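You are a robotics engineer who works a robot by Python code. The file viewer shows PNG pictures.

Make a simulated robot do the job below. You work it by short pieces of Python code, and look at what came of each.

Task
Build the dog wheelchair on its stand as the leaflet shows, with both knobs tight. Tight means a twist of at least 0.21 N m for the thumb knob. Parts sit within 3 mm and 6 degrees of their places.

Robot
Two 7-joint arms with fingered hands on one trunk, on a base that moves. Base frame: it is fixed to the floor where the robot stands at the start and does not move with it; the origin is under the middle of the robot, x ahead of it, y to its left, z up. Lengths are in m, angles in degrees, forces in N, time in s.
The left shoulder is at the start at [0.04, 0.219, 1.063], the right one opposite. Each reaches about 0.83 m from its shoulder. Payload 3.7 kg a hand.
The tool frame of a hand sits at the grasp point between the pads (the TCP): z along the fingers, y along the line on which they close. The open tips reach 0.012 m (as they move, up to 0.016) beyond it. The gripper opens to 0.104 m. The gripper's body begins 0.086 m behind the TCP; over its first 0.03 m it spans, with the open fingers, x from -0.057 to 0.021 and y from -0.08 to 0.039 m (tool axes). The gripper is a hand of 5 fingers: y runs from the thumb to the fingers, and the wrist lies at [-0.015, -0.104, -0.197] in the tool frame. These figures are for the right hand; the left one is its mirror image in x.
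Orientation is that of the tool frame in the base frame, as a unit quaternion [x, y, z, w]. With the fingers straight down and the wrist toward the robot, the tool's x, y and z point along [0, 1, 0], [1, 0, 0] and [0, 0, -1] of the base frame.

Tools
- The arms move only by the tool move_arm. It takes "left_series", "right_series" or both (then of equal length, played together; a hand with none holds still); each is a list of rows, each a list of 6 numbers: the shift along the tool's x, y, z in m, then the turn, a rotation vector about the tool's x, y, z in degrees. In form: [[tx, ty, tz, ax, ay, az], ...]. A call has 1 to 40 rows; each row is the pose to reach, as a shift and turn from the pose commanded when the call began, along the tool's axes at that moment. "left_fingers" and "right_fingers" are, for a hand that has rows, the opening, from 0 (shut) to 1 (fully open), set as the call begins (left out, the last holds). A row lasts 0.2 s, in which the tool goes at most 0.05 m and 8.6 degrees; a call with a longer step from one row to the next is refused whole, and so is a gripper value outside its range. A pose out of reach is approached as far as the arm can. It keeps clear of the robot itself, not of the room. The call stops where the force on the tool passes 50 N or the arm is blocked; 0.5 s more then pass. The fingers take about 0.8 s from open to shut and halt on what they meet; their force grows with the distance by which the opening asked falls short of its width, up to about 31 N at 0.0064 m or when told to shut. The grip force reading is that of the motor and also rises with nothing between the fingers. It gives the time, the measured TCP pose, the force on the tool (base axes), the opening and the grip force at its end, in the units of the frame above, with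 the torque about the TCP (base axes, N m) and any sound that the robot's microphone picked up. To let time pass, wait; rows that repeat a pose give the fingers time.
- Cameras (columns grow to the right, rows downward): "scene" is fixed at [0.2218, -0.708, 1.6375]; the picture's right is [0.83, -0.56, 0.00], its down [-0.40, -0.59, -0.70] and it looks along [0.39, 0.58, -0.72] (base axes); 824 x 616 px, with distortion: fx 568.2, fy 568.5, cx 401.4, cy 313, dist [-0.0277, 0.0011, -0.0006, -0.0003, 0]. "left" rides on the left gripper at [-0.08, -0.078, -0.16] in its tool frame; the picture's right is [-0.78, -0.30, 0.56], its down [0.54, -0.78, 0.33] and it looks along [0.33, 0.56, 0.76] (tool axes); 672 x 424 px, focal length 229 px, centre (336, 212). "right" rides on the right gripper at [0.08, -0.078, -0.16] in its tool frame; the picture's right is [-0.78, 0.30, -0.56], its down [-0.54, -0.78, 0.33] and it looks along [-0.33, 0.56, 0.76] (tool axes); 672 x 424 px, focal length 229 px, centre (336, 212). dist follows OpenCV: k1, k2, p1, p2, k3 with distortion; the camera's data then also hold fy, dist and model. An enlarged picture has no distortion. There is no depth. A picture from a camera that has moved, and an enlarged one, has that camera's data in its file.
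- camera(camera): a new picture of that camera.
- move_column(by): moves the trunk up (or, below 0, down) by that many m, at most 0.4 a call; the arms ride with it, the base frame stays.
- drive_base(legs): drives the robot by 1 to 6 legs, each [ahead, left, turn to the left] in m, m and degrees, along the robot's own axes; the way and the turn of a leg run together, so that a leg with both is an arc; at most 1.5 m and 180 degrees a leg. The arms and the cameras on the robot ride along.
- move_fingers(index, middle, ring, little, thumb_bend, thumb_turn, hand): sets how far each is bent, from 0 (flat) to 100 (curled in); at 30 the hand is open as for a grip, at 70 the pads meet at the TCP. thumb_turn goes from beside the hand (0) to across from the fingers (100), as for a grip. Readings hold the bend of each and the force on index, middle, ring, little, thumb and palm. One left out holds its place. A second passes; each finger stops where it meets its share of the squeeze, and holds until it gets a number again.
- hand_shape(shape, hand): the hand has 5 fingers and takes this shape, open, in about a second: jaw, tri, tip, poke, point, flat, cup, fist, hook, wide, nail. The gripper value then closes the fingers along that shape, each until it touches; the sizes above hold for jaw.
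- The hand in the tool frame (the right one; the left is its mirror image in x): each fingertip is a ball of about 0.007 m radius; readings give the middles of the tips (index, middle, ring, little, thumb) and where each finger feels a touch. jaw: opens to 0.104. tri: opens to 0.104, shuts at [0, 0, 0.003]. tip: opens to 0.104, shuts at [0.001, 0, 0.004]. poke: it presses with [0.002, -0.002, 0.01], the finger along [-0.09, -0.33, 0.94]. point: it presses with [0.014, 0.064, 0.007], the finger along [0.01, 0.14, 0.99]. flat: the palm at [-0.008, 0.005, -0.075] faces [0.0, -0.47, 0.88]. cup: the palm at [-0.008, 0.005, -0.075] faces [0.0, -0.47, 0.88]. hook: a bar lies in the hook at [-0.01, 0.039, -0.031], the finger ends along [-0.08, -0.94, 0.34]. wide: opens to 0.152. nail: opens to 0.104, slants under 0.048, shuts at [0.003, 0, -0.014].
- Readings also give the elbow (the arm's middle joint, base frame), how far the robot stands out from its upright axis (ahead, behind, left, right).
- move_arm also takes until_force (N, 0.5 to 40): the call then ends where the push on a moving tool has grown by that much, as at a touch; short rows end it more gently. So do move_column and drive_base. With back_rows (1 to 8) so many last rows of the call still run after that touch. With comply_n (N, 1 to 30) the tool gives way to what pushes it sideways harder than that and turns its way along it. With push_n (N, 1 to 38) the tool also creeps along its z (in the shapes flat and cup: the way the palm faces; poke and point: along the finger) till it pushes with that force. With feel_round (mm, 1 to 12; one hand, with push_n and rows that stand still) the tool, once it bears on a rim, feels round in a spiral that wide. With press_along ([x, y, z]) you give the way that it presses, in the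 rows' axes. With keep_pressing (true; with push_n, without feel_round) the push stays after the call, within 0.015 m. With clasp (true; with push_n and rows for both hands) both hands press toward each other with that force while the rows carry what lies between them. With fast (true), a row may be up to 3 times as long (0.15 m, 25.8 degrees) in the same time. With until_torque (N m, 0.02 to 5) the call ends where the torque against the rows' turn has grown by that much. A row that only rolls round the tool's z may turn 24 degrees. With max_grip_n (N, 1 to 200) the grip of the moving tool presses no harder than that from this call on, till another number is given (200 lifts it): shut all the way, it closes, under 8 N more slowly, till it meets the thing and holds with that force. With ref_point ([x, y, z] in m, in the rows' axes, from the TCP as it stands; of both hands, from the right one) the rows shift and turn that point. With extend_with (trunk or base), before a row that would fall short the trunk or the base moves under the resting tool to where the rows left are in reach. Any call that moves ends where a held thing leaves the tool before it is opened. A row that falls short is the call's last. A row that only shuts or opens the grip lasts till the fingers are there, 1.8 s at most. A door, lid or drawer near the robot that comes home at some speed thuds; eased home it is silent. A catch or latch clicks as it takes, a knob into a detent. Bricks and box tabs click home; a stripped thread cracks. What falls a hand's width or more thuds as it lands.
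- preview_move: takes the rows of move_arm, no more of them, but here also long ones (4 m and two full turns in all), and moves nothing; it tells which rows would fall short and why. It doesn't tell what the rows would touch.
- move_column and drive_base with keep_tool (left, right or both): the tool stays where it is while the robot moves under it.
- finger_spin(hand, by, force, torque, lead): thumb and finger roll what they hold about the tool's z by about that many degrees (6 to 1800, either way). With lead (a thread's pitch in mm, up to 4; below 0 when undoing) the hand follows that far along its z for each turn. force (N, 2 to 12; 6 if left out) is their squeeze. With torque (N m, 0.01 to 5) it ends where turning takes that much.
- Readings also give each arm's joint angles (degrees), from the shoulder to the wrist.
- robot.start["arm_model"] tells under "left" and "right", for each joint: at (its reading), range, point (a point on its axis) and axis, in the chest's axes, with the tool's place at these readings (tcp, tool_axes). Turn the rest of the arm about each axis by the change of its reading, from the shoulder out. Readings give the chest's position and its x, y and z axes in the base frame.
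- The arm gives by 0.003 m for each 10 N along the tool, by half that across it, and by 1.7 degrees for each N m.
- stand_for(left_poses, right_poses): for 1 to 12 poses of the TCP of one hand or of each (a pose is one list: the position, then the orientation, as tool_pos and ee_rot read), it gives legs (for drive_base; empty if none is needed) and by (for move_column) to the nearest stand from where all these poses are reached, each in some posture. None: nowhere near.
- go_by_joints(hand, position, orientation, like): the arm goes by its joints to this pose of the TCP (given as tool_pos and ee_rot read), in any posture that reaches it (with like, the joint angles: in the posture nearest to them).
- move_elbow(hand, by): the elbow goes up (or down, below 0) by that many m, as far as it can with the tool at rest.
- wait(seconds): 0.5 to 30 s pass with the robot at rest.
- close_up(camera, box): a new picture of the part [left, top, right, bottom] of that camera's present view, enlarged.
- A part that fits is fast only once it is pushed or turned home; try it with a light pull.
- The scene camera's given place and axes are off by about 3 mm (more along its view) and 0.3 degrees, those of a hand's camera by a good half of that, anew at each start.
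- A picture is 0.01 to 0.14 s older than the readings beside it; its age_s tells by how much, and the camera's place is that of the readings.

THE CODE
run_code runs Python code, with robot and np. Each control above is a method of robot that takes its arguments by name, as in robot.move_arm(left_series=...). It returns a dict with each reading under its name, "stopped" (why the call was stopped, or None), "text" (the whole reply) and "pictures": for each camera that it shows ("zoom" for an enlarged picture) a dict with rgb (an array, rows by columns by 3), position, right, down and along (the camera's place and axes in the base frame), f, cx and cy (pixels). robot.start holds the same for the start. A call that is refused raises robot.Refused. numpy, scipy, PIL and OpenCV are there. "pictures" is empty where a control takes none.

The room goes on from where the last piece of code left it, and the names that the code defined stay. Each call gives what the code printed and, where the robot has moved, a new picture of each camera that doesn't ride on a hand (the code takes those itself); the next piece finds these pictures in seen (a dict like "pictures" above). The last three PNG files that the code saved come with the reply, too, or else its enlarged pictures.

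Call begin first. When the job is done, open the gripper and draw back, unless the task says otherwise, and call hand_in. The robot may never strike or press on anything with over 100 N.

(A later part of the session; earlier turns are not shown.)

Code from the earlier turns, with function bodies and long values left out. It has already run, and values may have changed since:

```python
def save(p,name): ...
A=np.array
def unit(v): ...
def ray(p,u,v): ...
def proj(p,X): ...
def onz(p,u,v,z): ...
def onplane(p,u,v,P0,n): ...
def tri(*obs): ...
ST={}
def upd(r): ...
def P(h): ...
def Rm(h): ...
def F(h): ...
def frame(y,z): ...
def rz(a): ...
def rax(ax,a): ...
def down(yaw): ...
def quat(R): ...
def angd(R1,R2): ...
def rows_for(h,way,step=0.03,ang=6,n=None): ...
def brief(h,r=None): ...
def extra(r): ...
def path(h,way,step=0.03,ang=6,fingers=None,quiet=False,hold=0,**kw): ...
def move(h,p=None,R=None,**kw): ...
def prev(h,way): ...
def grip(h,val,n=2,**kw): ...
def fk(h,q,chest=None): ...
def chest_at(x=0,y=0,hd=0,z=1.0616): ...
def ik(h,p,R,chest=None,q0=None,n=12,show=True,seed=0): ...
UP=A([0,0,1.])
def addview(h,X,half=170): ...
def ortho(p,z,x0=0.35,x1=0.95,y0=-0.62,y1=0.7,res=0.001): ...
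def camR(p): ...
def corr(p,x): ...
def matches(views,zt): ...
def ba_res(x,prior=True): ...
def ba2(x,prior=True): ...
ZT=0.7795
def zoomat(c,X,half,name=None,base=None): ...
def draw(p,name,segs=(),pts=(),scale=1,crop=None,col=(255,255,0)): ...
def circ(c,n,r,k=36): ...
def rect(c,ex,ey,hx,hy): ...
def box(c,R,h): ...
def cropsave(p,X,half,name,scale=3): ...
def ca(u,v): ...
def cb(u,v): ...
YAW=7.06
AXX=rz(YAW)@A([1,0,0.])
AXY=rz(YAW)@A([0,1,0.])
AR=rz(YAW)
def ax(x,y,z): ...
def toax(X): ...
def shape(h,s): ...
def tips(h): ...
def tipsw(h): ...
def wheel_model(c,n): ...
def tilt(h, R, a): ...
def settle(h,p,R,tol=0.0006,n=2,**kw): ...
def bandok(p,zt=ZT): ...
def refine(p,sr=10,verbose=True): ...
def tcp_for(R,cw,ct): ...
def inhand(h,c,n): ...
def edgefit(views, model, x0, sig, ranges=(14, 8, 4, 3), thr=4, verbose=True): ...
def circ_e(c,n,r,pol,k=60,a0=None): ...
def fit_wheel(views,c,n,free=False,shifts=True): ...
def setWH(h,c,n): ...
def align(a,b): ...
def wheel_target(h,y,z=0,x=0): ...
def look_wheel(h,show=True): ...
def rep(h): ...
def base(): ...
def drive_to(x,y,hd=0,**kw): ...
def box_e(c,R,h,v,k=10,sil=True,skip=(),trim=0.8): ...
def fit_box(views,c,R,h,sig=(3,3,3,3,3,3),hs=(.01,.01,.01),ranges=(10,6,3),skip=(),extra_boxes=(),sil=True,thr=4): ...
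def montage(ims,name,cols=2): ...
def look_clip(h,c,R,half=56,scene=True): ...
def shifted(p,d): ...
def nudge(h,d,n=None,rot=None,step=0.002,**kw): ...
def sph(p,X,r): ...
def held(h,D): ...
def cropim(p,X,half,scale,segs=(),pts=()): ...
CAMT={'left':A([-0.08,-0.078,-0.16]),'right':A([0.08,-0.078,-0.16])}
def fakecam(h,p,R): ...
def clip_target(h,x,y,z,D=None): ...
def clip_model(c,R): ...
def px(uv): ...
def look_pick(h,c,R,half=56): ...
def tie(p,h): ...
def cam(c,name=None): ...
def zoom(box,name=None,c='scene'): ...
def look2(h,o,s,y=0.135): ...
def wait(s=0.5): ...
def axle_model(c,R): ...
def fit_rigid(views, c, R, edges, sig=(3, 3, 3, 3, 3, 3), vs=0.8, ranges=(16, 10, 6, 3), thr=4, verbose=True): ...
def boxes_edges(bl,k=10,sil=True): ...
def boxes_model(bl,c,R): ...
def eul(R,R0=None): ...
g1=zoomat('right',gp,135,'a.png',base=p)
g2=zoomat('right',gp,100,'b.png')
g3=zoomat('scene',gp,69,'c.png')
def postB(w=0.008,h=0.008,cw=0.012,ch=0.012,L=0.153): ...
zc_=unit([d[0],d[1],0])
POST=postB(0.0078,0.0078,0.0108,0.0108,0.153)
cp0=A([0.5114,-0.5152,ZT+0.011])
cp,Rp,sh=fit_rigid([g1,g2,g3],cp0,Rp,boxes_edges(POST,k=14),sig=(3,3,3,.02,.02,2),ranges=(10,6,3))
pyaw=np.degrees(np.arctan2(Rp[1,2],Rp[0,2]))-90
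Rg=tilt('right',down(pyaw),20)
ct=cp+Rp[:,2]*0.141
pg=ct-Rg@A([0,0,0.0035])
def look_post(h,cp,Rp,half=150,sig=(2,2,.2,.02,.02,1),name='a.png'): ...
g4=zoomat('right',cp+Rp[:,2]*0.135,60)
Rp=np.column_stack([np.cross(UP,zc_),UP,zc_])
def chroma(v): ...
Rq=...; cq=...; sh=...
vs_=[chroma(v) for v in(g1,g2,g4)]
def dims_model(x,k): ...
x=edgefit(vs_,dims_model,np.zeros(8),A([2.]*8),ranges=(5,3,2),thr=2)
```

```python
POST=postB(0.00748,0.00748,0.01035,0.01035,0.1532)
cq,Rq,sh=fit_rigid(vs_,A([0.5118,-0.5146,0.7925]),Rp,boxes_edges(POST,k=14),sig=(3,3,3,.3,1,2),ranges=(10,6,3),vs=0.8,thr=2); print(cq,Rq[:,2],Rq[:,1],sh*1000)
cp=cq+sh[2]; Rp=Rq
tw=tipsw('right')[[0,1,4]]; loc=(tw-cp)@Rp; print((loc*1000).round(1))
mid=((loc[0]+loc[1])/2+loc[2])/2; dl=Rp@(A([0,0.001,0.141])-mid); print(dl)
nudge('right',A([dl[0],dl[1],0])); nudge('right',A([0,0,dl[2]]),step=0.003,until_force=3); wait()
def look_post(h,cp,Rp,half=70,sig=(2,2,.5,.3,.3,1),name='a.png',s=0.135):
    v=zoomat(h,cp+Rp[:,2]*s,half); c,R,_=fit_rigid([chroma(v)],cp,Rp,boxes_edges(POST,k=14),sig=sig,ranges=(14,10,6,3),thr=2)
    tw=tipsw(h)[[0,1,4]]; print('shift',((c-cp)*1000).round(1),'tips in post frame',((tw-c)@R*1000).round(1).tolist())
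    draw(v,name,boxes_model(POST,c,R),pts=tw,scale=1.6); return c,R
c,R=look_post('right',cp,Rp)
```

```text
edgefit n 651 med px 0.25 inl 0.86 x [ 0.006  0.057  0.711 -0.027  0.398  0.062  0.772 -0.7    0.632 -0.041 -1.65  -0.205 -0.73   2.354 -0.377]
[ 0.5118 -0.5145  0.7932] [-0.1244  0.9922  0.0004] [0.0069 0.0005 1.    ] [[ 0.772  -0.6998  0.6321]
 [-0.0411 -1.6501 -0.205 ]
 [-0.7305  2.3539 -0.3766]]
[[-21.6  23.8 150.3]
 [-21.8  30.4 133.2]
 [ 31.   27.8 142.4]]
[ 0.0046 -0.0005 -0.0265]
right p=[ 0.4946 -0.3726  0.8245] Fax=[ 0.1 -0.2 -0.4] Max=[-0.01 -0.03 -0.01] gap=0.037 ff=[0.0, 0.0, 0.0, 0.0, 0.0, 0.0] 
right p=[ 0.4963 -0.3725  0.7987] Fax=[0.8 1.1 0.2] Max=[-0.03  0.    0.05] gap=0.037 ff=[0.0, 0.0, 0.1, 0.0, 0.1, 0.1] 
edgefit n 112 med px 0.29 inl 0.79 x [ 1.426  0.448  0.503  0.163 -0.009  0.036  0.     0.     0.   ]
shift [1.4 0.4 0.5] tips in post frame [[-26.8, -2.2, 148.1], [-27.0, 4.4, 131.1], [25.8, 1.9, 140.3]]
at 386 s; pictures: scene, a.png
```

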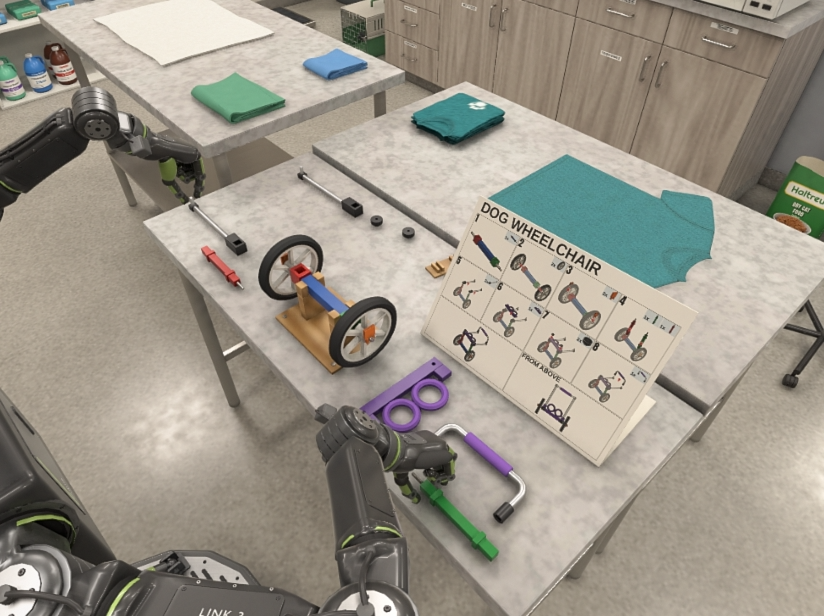

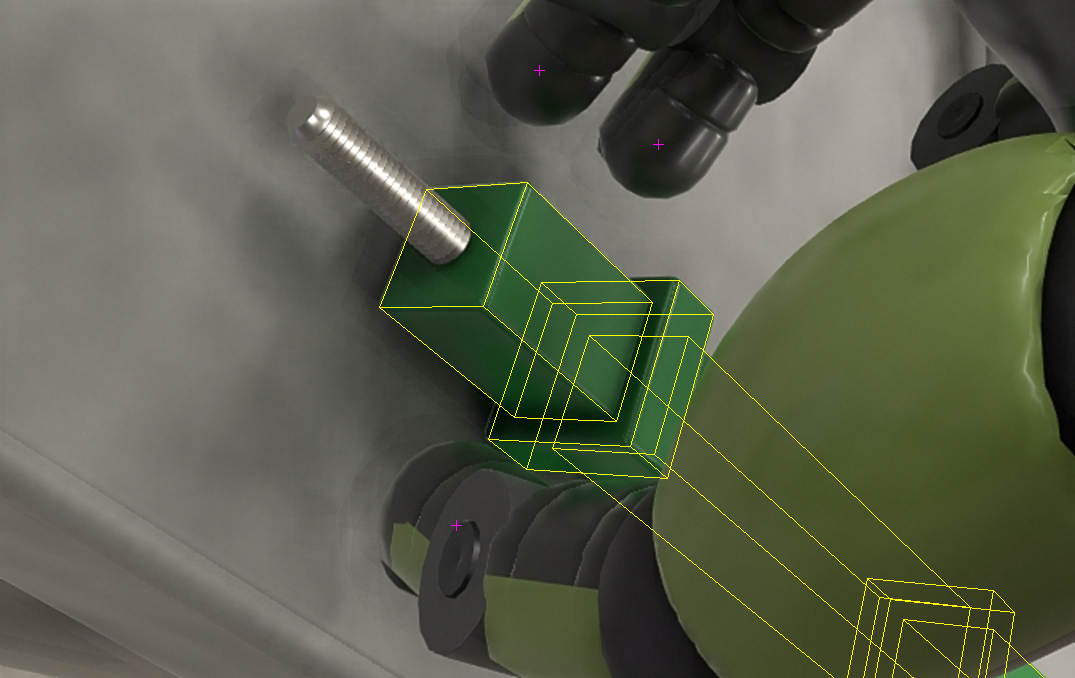

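```python
nudge('right',Rp[:,2]*0.001-UP*0.001)
grip('right',0.0,n=4,max_grip_n=7)
grip('right',0.0,n=3,max_grip_n=18); print(ST['right_finger forces'],ST['right_touch']); wait()
c,R=look_post('right',c,R)
PH={'right':(Rm('right').T@(c-P('right')),Rm('right').T@R)}
nudge('right',UP*0.03,step=0.004); wait(); print(F('right'),ST['right_moment'],ST['right_touch'])
c,R=held('right',PH); c,R=look_post('right',c,R,sig=(2,2,2,4,4,4),name='b.png'); print(R[:,2],R[:,1])
z=zoomat('scene',c+R[:,2]*0.08,69); draw(z,'c.png',boxes_model(POST,c,R));
```

```text
right p=[ 0.4964 -0.373   0.7975] Fax=[ 0.3 -0.   0.3] Max=[ 0.03 -0.    0.  ] gap=0.037 ff=[0.0, 0.0, 0.0, 0.0, 0.0, 0.0] 
right t=388.7 p=[ 0.4963 -0.3729  0.7977] F=[-0.5 -0.5  0. ] M=[ 0.   -0.02  0.01] gap=0.0114 grip=7.0 j=[ 100.   55. -116.  114. -135.   74. -111.]
   >> right joints allow a turn about the tool's z of: [300.0, -40.0]
right t=389.9 p=[ 0.4965 -0.3728  0.7976] F=[ 0.4 -0.8  1.2] M=[ 0.01 -0.02  0.03] gap=0.0088 grip=17.7 j=[ 100.   55. -116.  114. -135.   74. -111.]
   >> right joints allow a turn about the tool's z of: [300.0, -40.0]
[9.2, 7.9, 0.0, 0.1, 16.9, 0.0] [[0.008, 0.0071, 0.0044], [-0.0091, 0.0071, 0.0042], None, None, [-0.0003, -0.0089, 0.0026]]
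edgefit n 61 med px 0.28 inl 0.74 x [ 0.951 -1.314 -0.253  0.064  0.207  0.774  0.    -0.    -0.   ]
shift [ 1.  -1.3 -0.3] tips in post frame [[-13.1, -3.8, 148.6], [-14.3, 3.0, 131.9], [12.6, 0.4, 140.2]]
right p=[ 0.4957 -0.372   0.8274] Fax=[ 0.4 -0.2 -0.7] Max=[ 0.05  0.01 -0.01] gap=0.0079 ff=[9.6, 8.2, 0.1, 0.0, 16.8, 0.0] 
[ 0.  -0.1 -1.5] [0.07, -0.03, -0.02] [[0.0089, 0.0058, 0.0041], [-0.0099, 0.0067, 0.0045], None, None, [-0.0005, -0.0095, 0.0039]]
edgefit n 64 med px 0.28 inl 0.8 x [-3.258 -1.442 -1.224 -1.072  4.478 -1.377 -0.    -0.    -0.   ]
shift [-3.3 -1.4 -1.2] tips in post frame [[-10.6, -0.7, 151.3], [-13.2, 6.1, 133.8], [13.6, 1.4, 141.5]]
[-0.1156  0.9933 -0.0026] [0.09   0.0131 0.9959]
at 393 s; pictures: scene, a.png, b.png, c.png
```

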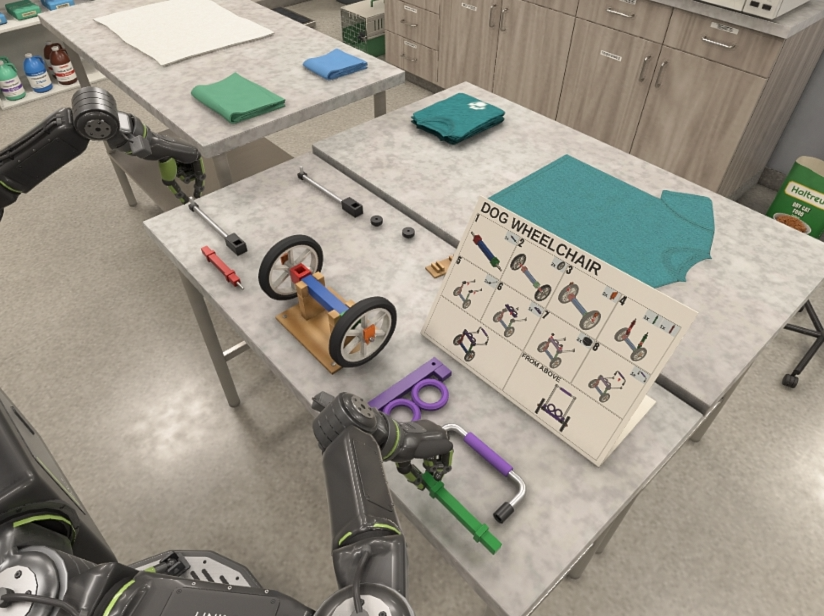

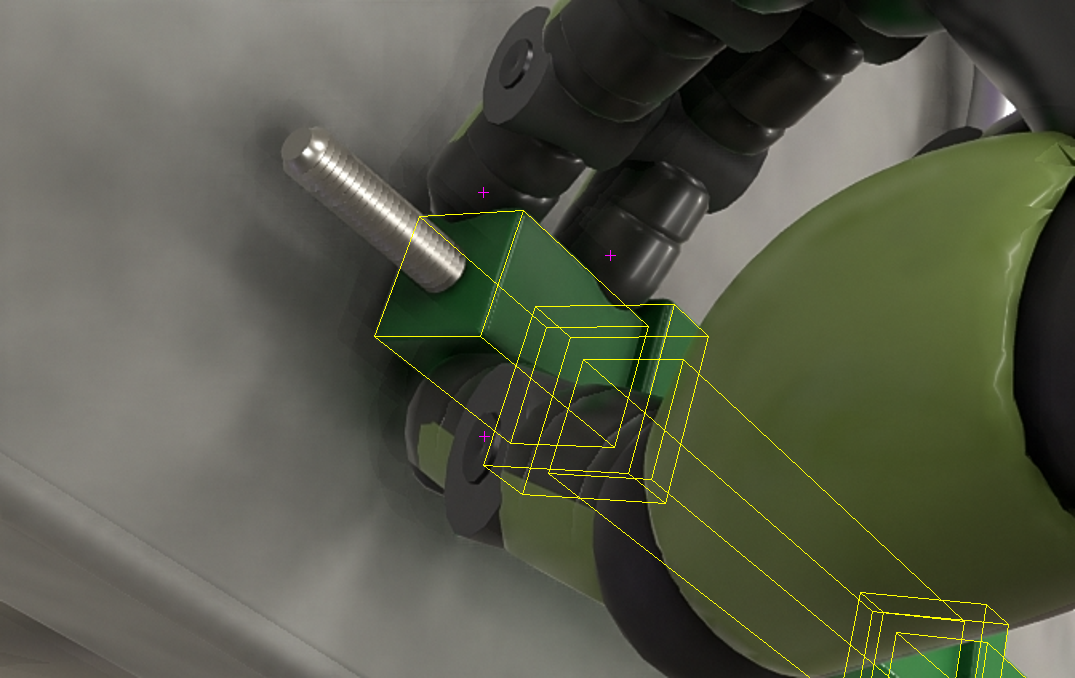

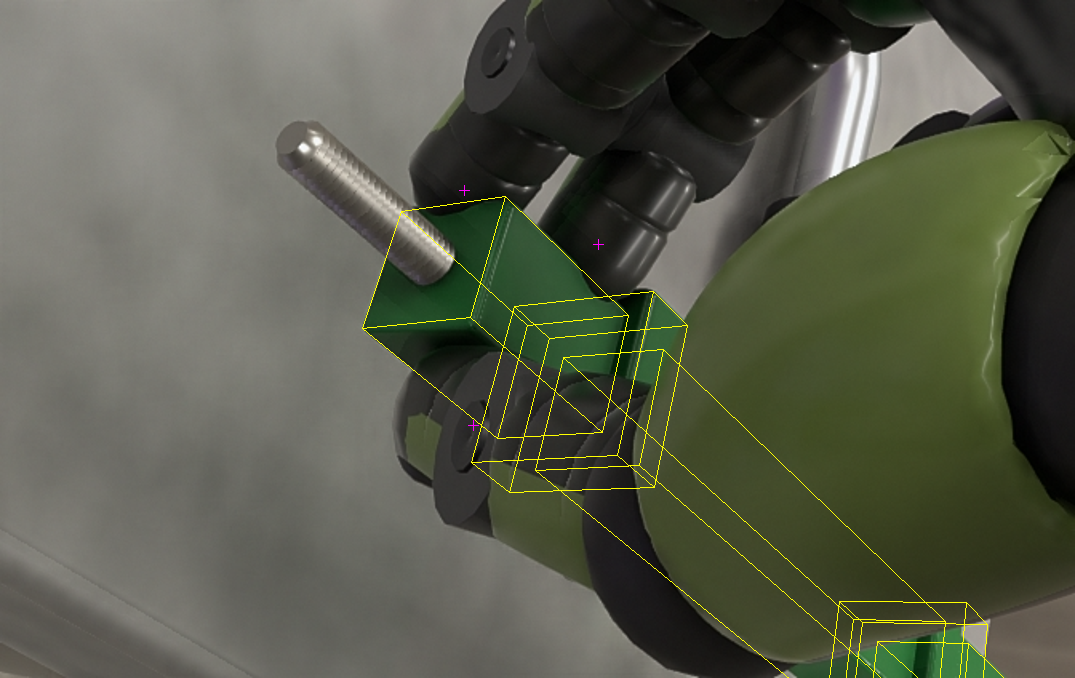

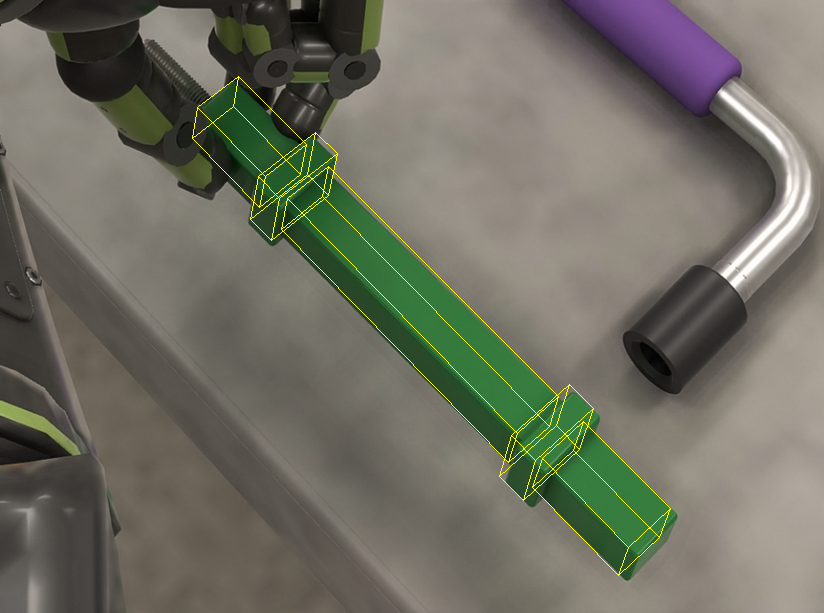

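```python
PH['right']=(Rm('right').T@(c-P('right')),Rm('right').T@R)
Rup=tilt('right',frame(-AXY,AXX),20)
way=[([0.50,-0.35,0.95],None),([0.54,-0.30,1.10],Rup)]
prev('right',way)
path('right',way,step=0.015,ang=4.5); wait(); print(ST['right_elbow'],ST['right_touch'])
c,R=held('right',PH)
v=zoomat('right',c+R[:,2]*0.08,130); z=zoomat('scene',c+R[:,2]*0.08,80)
draw(v,'a.png',boxes_model(POST,c,R),scale=1.5); draw(z,'b.png',boxes_model(POST,c,R));
```

```text
every row is in reach
right fingertips at the last pose, as now bent (base frame): [[0.548, -0.309, 1.107], [0.542, -0.312, 1.09], [0.47, -0.305, 1.099], [0.46, -0.305, 1.089], [0.54, -0.286, 1.098]]
right t=400.7 p=[ 0.5407 -0.3011  1.1003] F=[-0.3 -0.1 -0.2] M=[-0.03  0.02  0.01] gap=0.0098 grip=18.7 j=[ 127.   36. -115.  117. -132.  108.    8.]
   >> right joints allow a turn about the tool's z of: [210.0, -50.0]
[0.2761, -0.5022, 1.2165] [[0.0078, 0.0052, 0.0029], [-0.0089, 0.0058, 0.0028], None, None, [0.0003, -0.0092, 0.0028]]
at 401 s; pictures: scene, a.png, b.png
```

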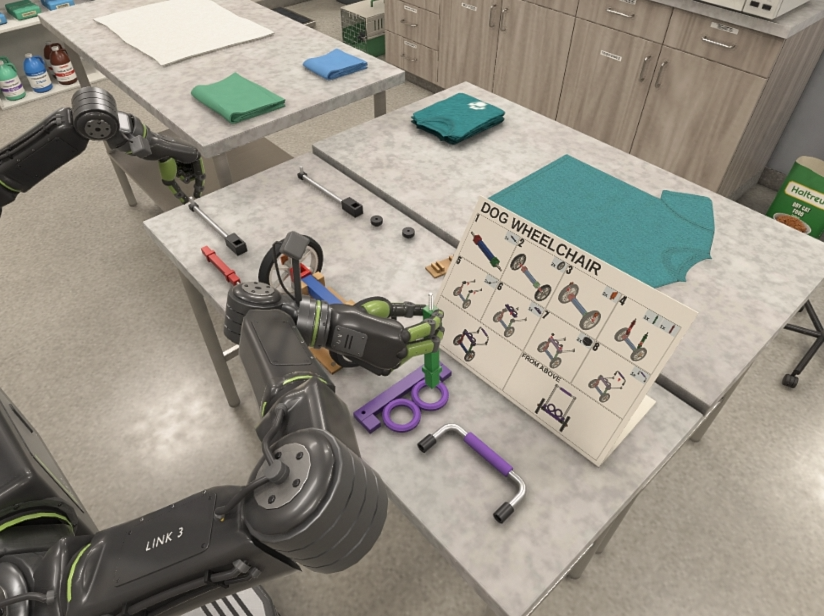

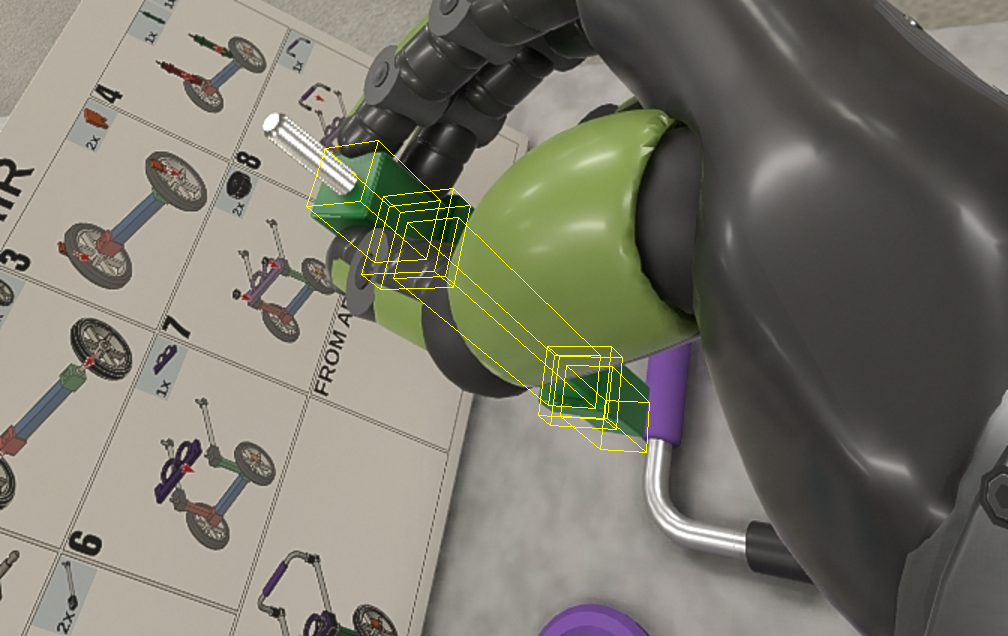

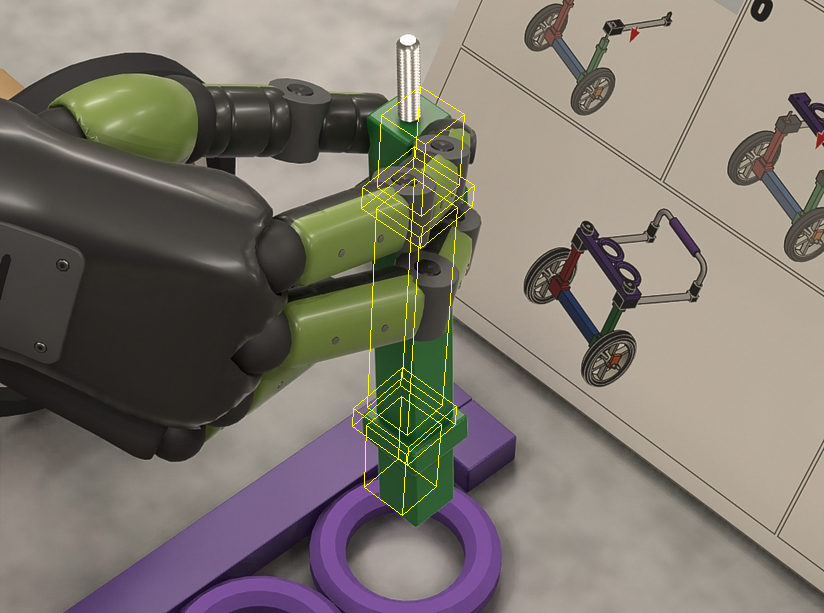

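```python
move('right',P('right')+UP*0.01,None)
drive_to(-0.06,0.03,7); brief('right')
move('left',[0.58,0.22,0.99],down(0),step=0.025); wait()
def post_target(h,x,y,z):
    ct,Rt=PH[h]; Rw=Rm(h)@Rt
    k=np.round((np.degrees(np.arctan2(Rw[1,0],Rw[0,0]))-YAW)/90); Rd=rz(YAW+90*k); R=Rd@Rt.T
    return ax(x,y,z)-R@ct,R
def look_held_post(h,o,scene=True,sig=(4,4,2,3,3,4),ranges=(20,12,6,3)):
    c,R=held(h,PH); m=c+R[:,2]*0.07
    vs=[zoomat(h,m,120),zoomat(o,m,130)]+([zoomat('scene',m,75)] if scene else [])
    c,R,sh=fit_rigid([chroma(v) for v in vs],c,R,boxes_edges(POST,k=14),sig=sig,ranges=ranges,thr=2)
    print('bottom',(toax(c)*1000).round(1),'axis',(AR.T@R[:,2]).round(3),'yaw',((np.degrees(np.arctan2(R[1,0],R[0,0]))-YAW+45)%90-45).round(1))
    PH[h]=(Rm(h).T@(c+sh[0]-P(h)),Rm(h).T@R)
    montage([draw(v,None,boxes_model(POST,c+s,R)+axle_model(AXC,AR)[:2]) for v,s in zip(vs,sh)],'a.png'); return c,R,vs,sh
AXC=ax(0,0.002,0)
c,R,vs,sh=look_held_post('right','left')
```

```text
right t=401.8 p=[ 0.5381 -0.3003  1.1102] F=[ 0.2 -0.2 -0.7] M=[-0.03  0.02  0.03] gap=0.0098 grip=17.8 j=[ 129.   36. -116.  116. -131.  107.    8.]
   >> right joints allow a turn about the tool's z of: [210.0, -50.0]
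   err mm [-1.1 -0.2  0.8] deg None
base [-0.0503  0.029   6.9   ] None
right t=403.9 p=[ 0.526  -0.1395  1.1108] F=[ 0.  -0.3 -0.9] M=[ 0.02 -0.01 -0.02] gap=0.0098 grip=18.1 j=[ 129.   35. -116.  116. -131.  107.    8.]
left t=406.9 p=[0.5818 0.218  0.9865] F=[ 0.  -0.3  0.5] M=[ 0.   -0.01  0.01] gap=0.0081 grip=0.1 j=[ 96.  22. -76.  67.  66. -78.  38.]
   >> left joints allow a turn about the tool's z of: [60.0, -70.0]
   err mm [ 1.8 -2.  -3.5] deg 0.7
edgefit n 356 med px 0.29 inl 0.83 x [ 1.069 -8.17   2.946 -2.494 -1.574 -4.474  0.453  3.612 -0.818 -0.    -0.     0.    -0.058 -0.554  0.181]
bottom [ -33.2 -177.6  104.7] axis [-0.017  0.044  0.999] yaw -2.9
at 407 s; pictures: scene, a.png
```

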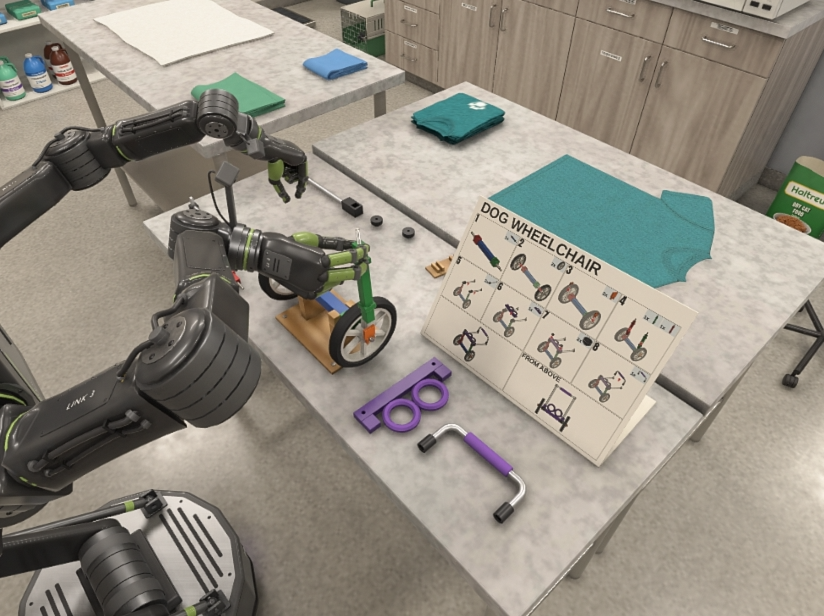

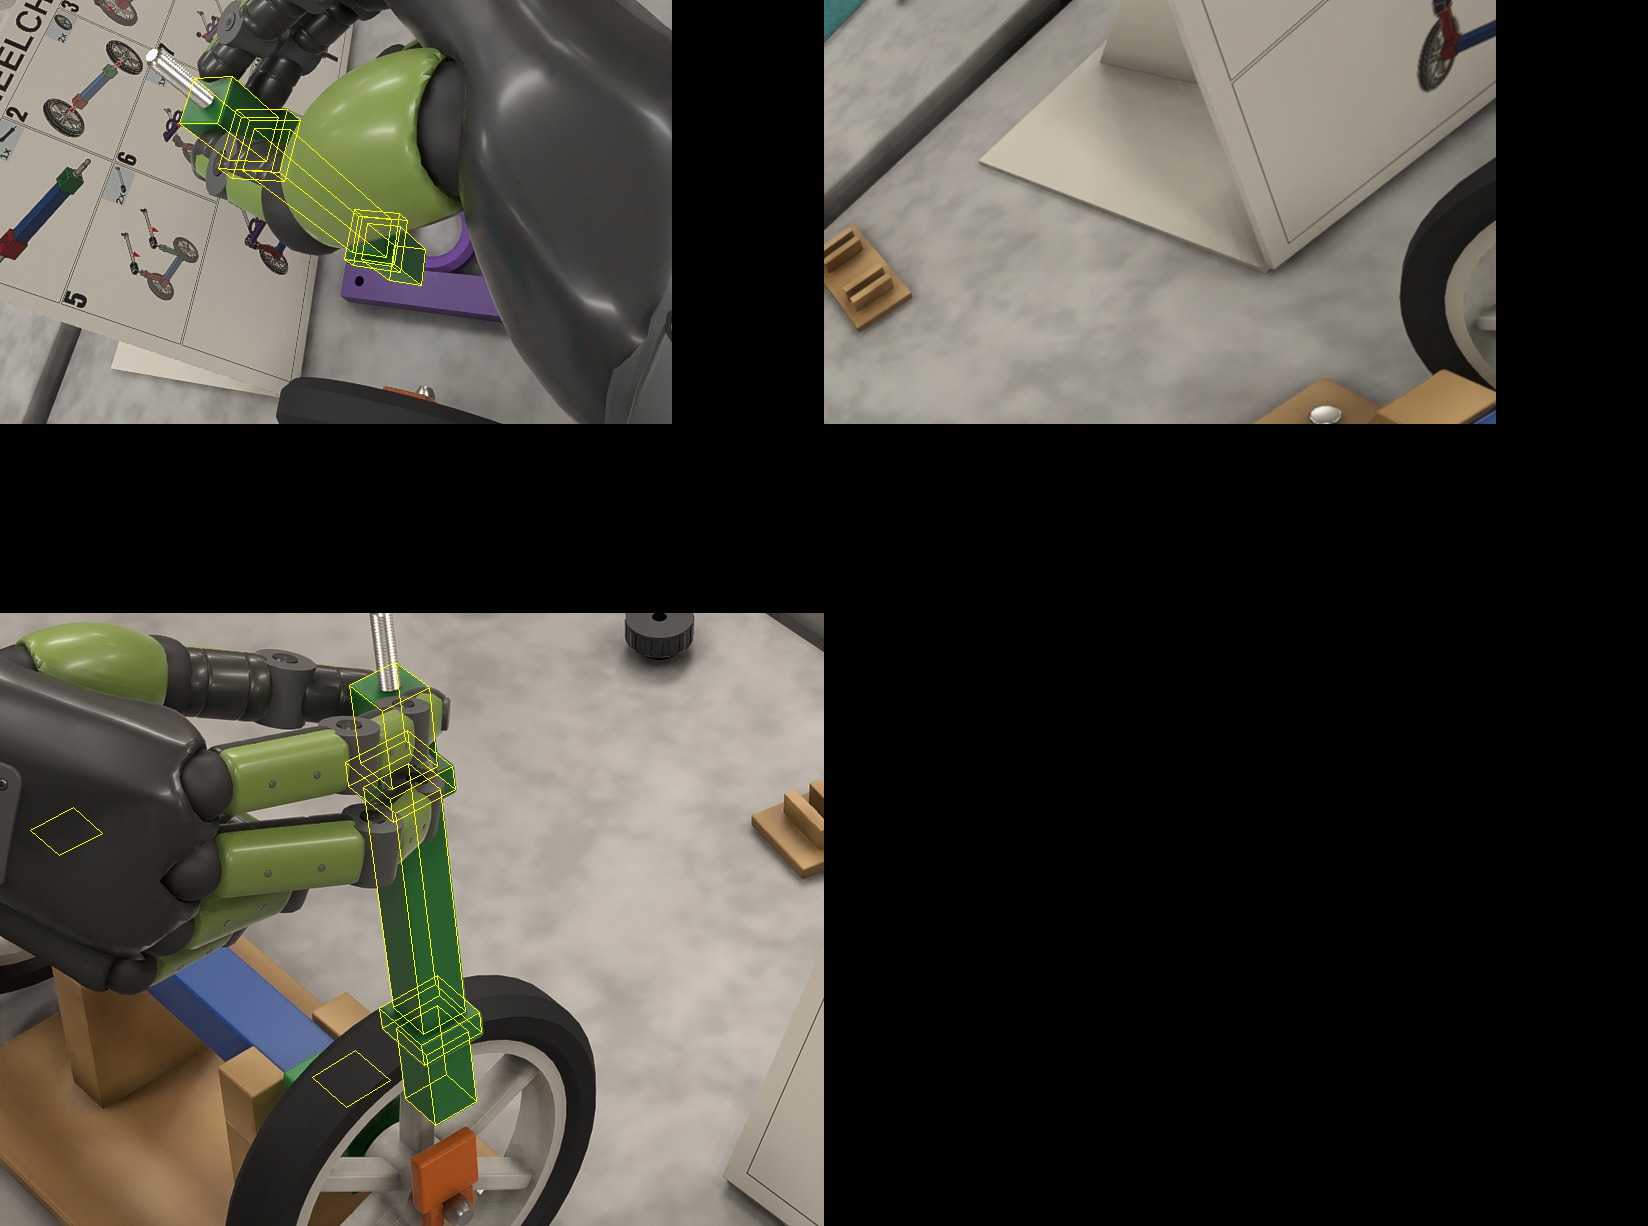

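```python
R=rax(AXX,-15)@down(-40); pl_=A([0.52,0.14,1.12])-R@CAMT['left']; print(pl_,proj(fakecam('left',pl_,R),ax(0,-0.083,0.018)),proj(fakecam('left',pl_,R),ax(0,-0.083,0.16)))
prev('left',[(pl_,R)])
R=down(-45); pl_=A([0.50,0.15,1.14])-R@CAMT['left']; print(pl_,proj(fakecam('left',pl_,R),ax(0,-0.083,0.018)),proj(fakecam('left',pl_,R),ax(0,-0.083,0.16)))
prev('left',[(pl_,R)])
```

```text
[0.6363 0.1101 0.9661] [514.3312 187.801 ] [532.2051  43.4302]
every row is in reach
left fingertips at the last pose, as now bent (base frame): [[0.643, 0.1, 0.968], [0.636, 0.131, 1.012], [0.644, 0.146, 1.017], [0.65, 0.157, 1.021], [0.625, 0.117, 0.964]]
[0.6117 0.1514 0.98  ] [486.5837 115.4618] [474.4186 -23.6471]
every row is in reach
left fingertips at the last pose, as now bent (base frame): [[0.618, 0.142, 0.979], [0.614, 0.16, 1.03], [0.623, 0.173, 1.038], [0.63, 0.182, 1.045], [0.601, 0.16, 0.98]]
at 407 s; pictures: scene
```

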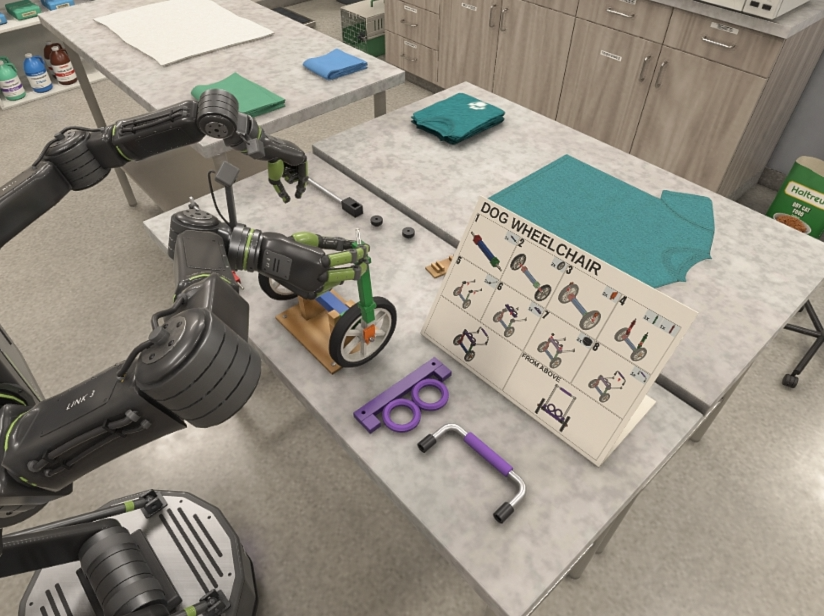

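```python
R=rax(AXX,-20)@down(-35); pl_=A([0.52,0.17,1.12])-R@CAMT['left']; print(pl_)
move('left',pl_,R,step=0.02)
p,R=post_target('right',0,-0.083,0.10); prev('right',[(p,R),(p-UP*0.11,R)])
move('right',p,R,step=0.012)
p,R=post_target('right',0,-0.083,0.04); move('right',p,R,step=0.008,until_force=2); wait(); print(ST['right_elbow'])
c,R,vs,sh=look_held_post('right','left')
```

```text
[0.6366 0.1361 0.9672]
left t=409.3 p=[0.6374 0.1342 0.9687] F=[ 0.7 -0.5  0.5] M=[0.06 0.01 0.05] gap=0.0081 grip=0.1 j=[ 88.   9. -57.  34.  92. -63. -20.]
   >> left joints allow a turn about the tool's z of: [10.0, -80.0]
   err mm [ 0.8 -1.9  1.5] deg 0.62
every row is in reach
right fingertips at the last pose, as now bent (base frame): [[0.557, -0.061, 1.004], [0.549, -0.062, 0.987], [0.479, -0.056, 0.996], [0.469, -0.056, 0.987], [0.549, -0.036, 0.996]]
right t=411.4 p=[ 0.548  -0.0504  1.1052] F=[-0.1  0.4 -0.3] M=[-0.01 -0.04 -0.02] gap=0.0095 grip=18.4 j=[ 127.   21. -114.  104. -125.  104.   11.]
   >> right joints allow a turn about the tool's z of: [240.0, -70.0]
   err mm [-1.4  3.2 -1.1] deg 0.24
right t=414.2 p=[ 0.5492 -0.0541  1.0455] F=[-0.2  0.6 -1. ] M=[ 0.   -0.02  0.01] gap=0.0096 grip=18.3 j=[ 120.   20. -118.  107. -130.  104.   18.]
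   >> right joints allow a turn about the tool's z of: [240.0, -60.0]
   err mm [-0.2 -0.5 -0.8] deg 0.27
[0.2901, -0.2443, 1.2096]
edgefit n 519 med px 0.45 inl 0.71 x [-0.199  0.186 -1.667  0.355  0.3    1.646 -1.098  0.436  0.883  0.818  4.237 -0.469  0.038 -0.656 -0.096]
bottom [ -0.1 -82.9  37.2] axis [ 0.002 -0.01   1.   ] yaw 1.7
at 415 s; pictures: scene, a.png
```

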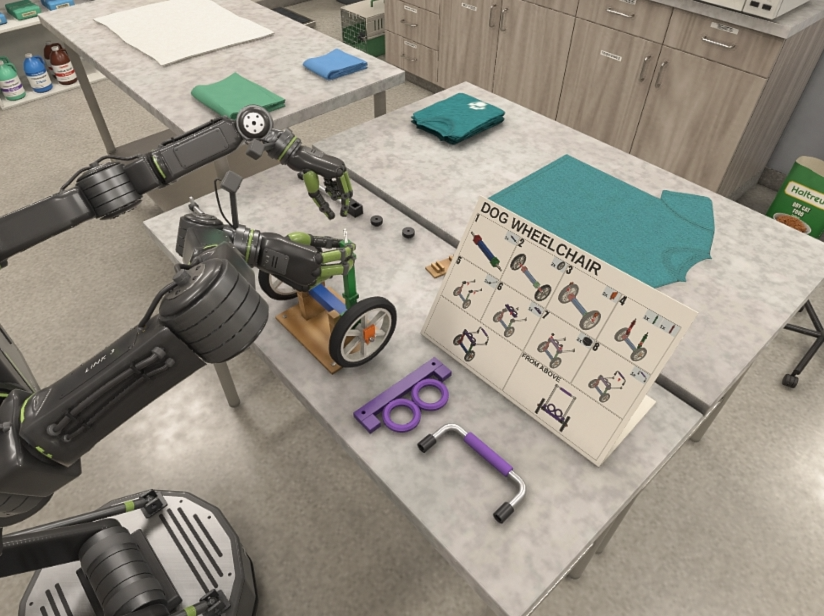

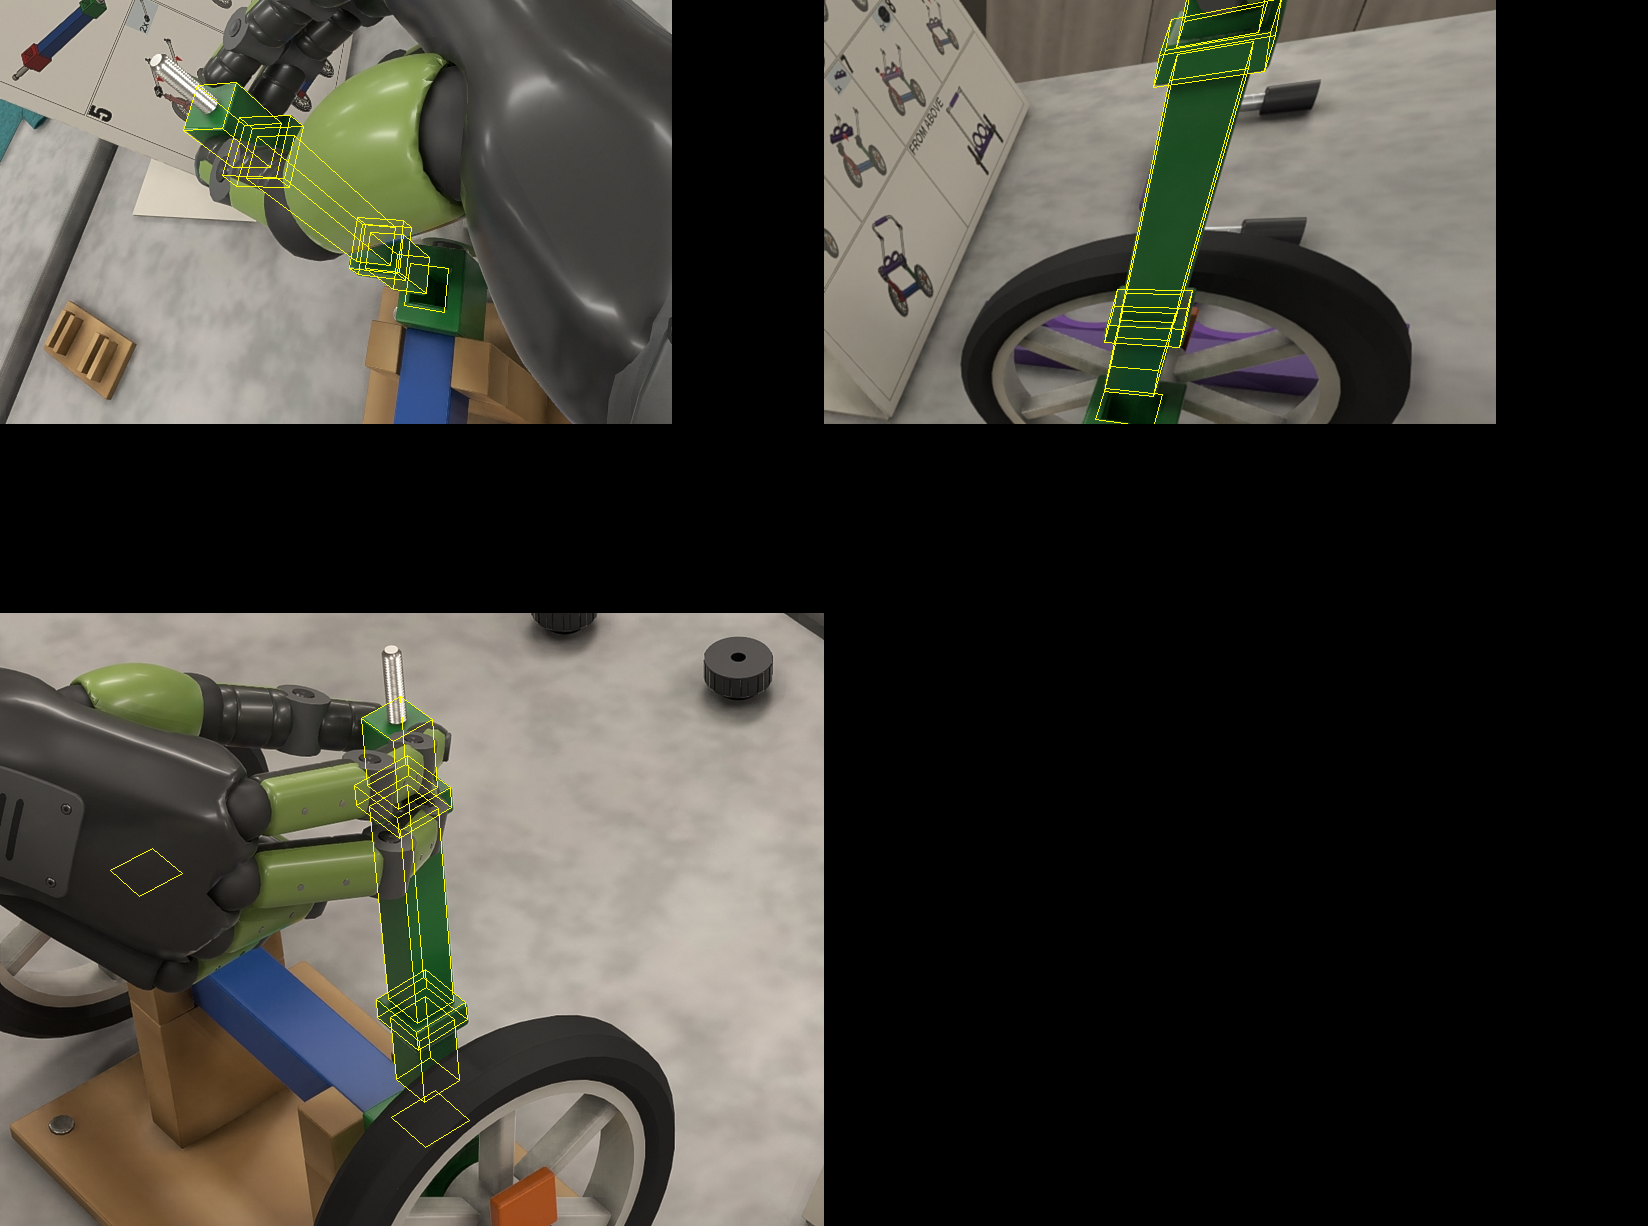

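```python
p,R=post_target('right',-0.0008,-0.0827,0.023); move('right',p,R,step=0.004,until_force=2); wait()
def look_sock(h,o,s):
    g=ax(0,s*0.0846+0.002,0.022); v1=zoomat(h,g,56); v2=zoomat(o,g,56); c,R=held(h,PH)
    m=boxes_model(POST[:2],c,R)+[rect(ax(0,s*0.0846+0.002,0.0176),AXX,AXY,0.0094,0.0094)]
    montage([cropim(v1,g,130,2.4),cropim(v2,g,130,2.4),cropim(v1,g,130,2.4,m),cropim(v2,g,130,2.4,m)],'a.png'); return v1,v2
v1,v2=look_sock('right','left',-1)
```

```text
right t=416.0 p=[ 0.5494 -0.0529  1.0322] F=[-0.3 -0.5 -1.4] M=[-0.01  0.02  0.01] gap=0.0096 grip=18.4 j=[ 119.   19. -118.  106. -130.  106.   20.]
   >> right joints allow a turn about the tool's z of: [240.0, -60.0]
   err mm [0.8 0.4 2.2] deg 0.19
at 417 s; pictures: scene, a.png
```

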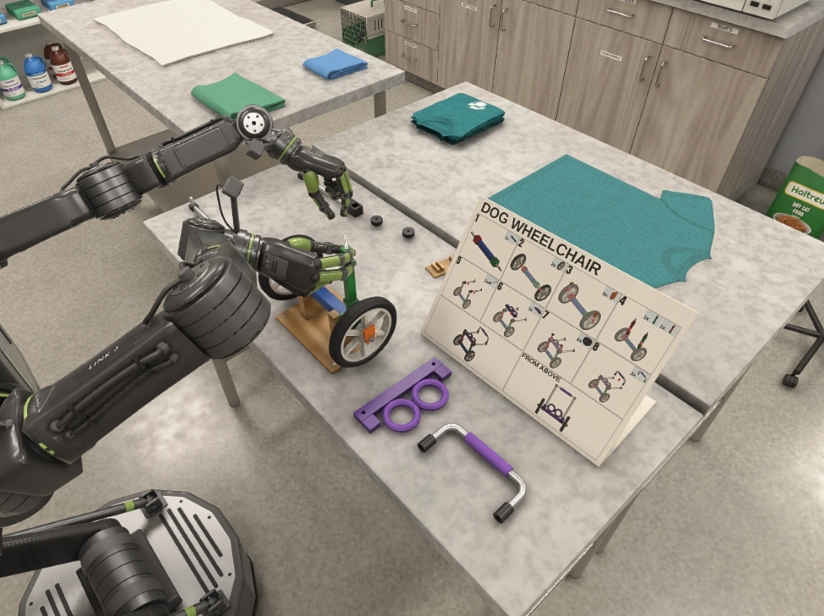

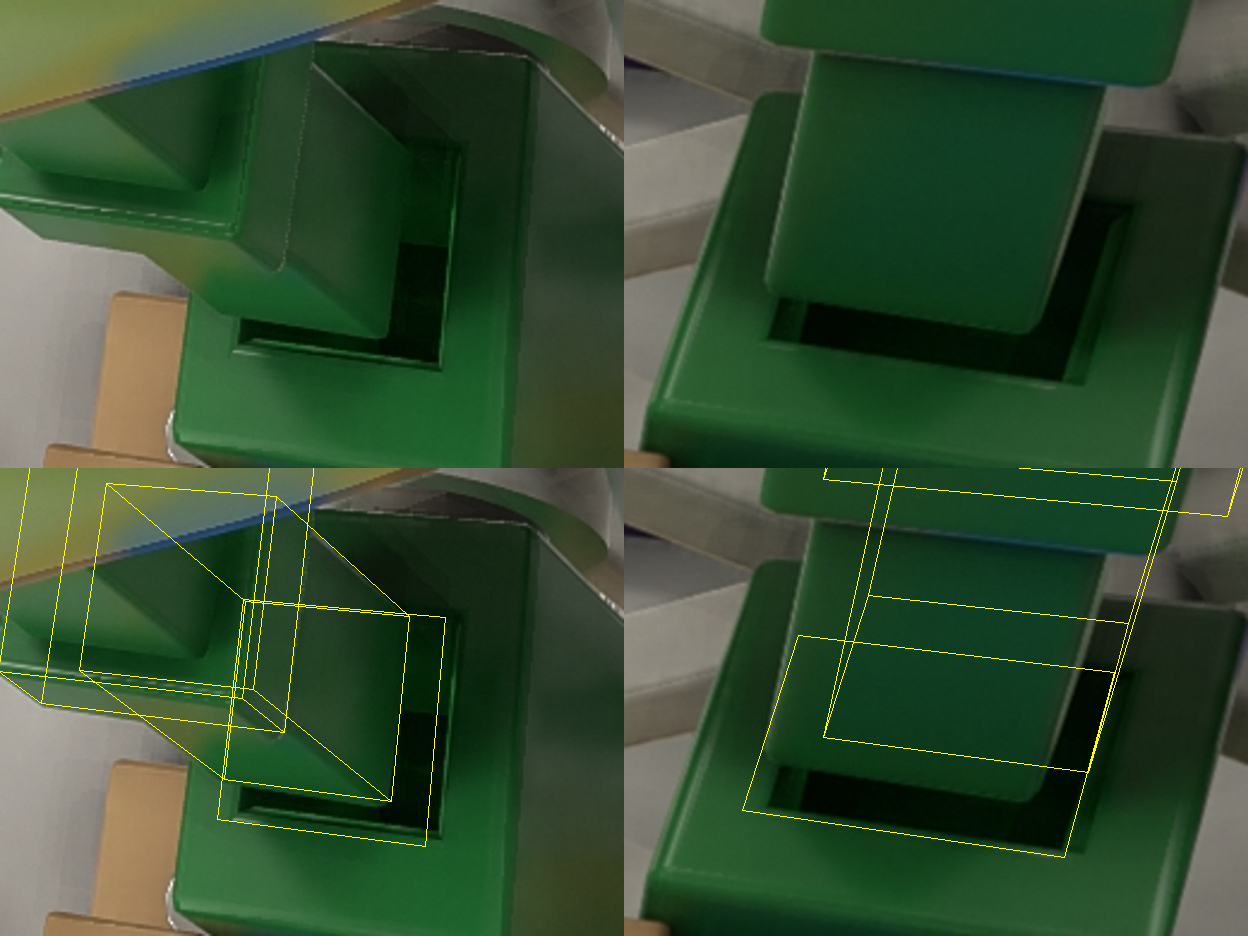

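```python
def cpx(v,g,half,scale,uv):
    u0,v0=proj(v,g); return (v,int(u0-half)+uv[0]/scale,int(v0-half*.75)+uv[1]/scale)
g=ax(0,-0.0846+0.002,0.022)
def t2(a,b): X,e=tri(cpx(v1,g,130,2.4,a),cpx(v2,g,130,2.4,b)); return toax(X)*1000,e
s1=t2((232,353),(143,341)); s2_=t2((441,371),(460,386)); s3=t2((464,143),(514,205)); p1=t2((223,314),(139,293)); p2=t2((388,339),(414,337))
for x in(s1,s2_,s3,p1,p2): print(x)
print('offset',(p1[0]+p2[0])/2-(s1[0]+s2_[0])/2)
```

```text
(array([  7.9164, -73.1414,  18.2367]), array([0.1006, 0.1006]))
(array([-10.401 , -74.1119,  17.2649]), array([0.0658, 0.0658]))
(array([-10.6915, -92.9397,  16.9463]), array([0.018, 0.018]))
(array([  8.6801, -75.9944,  19.993 ]), array([0.4403, 0.4403]))
(array([ -7.0758, -75.2189,  20.6556]), array([0.0553, 0.0553]))
offset [ 2.0444 -1.98    2.5735]
at 417 s; pictures: none, as the robot has not moved
```

```python
nudge('right',-AXX*0.002+AXY*0.0006)
nudge('right',-UP*0.012,step=0.001,until_force=3); wait()
v1,v2=look_sock('right','left',-1)
```

```text
right p=[ 0.5477 -0.0533  1.0314] Fax=[-0.1 -0.9 -1.2] Max=[0.   0.   0.01] gap=0.0096 ff=[9.5, 6.7, 0.1, 0.1, 16.2, 0.1] 
right p=[ 0.5472 -0.0529  1.0208] Fax=[ 0.6 -0.4 -0.9] Max=[ 0.01 -0.02 -0.02] gap=0.0096 ff=[9.5, 6.8, 0.0, 0.1, 16.3, 0.0]
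at 420 s; pictures: scene, a.png
```

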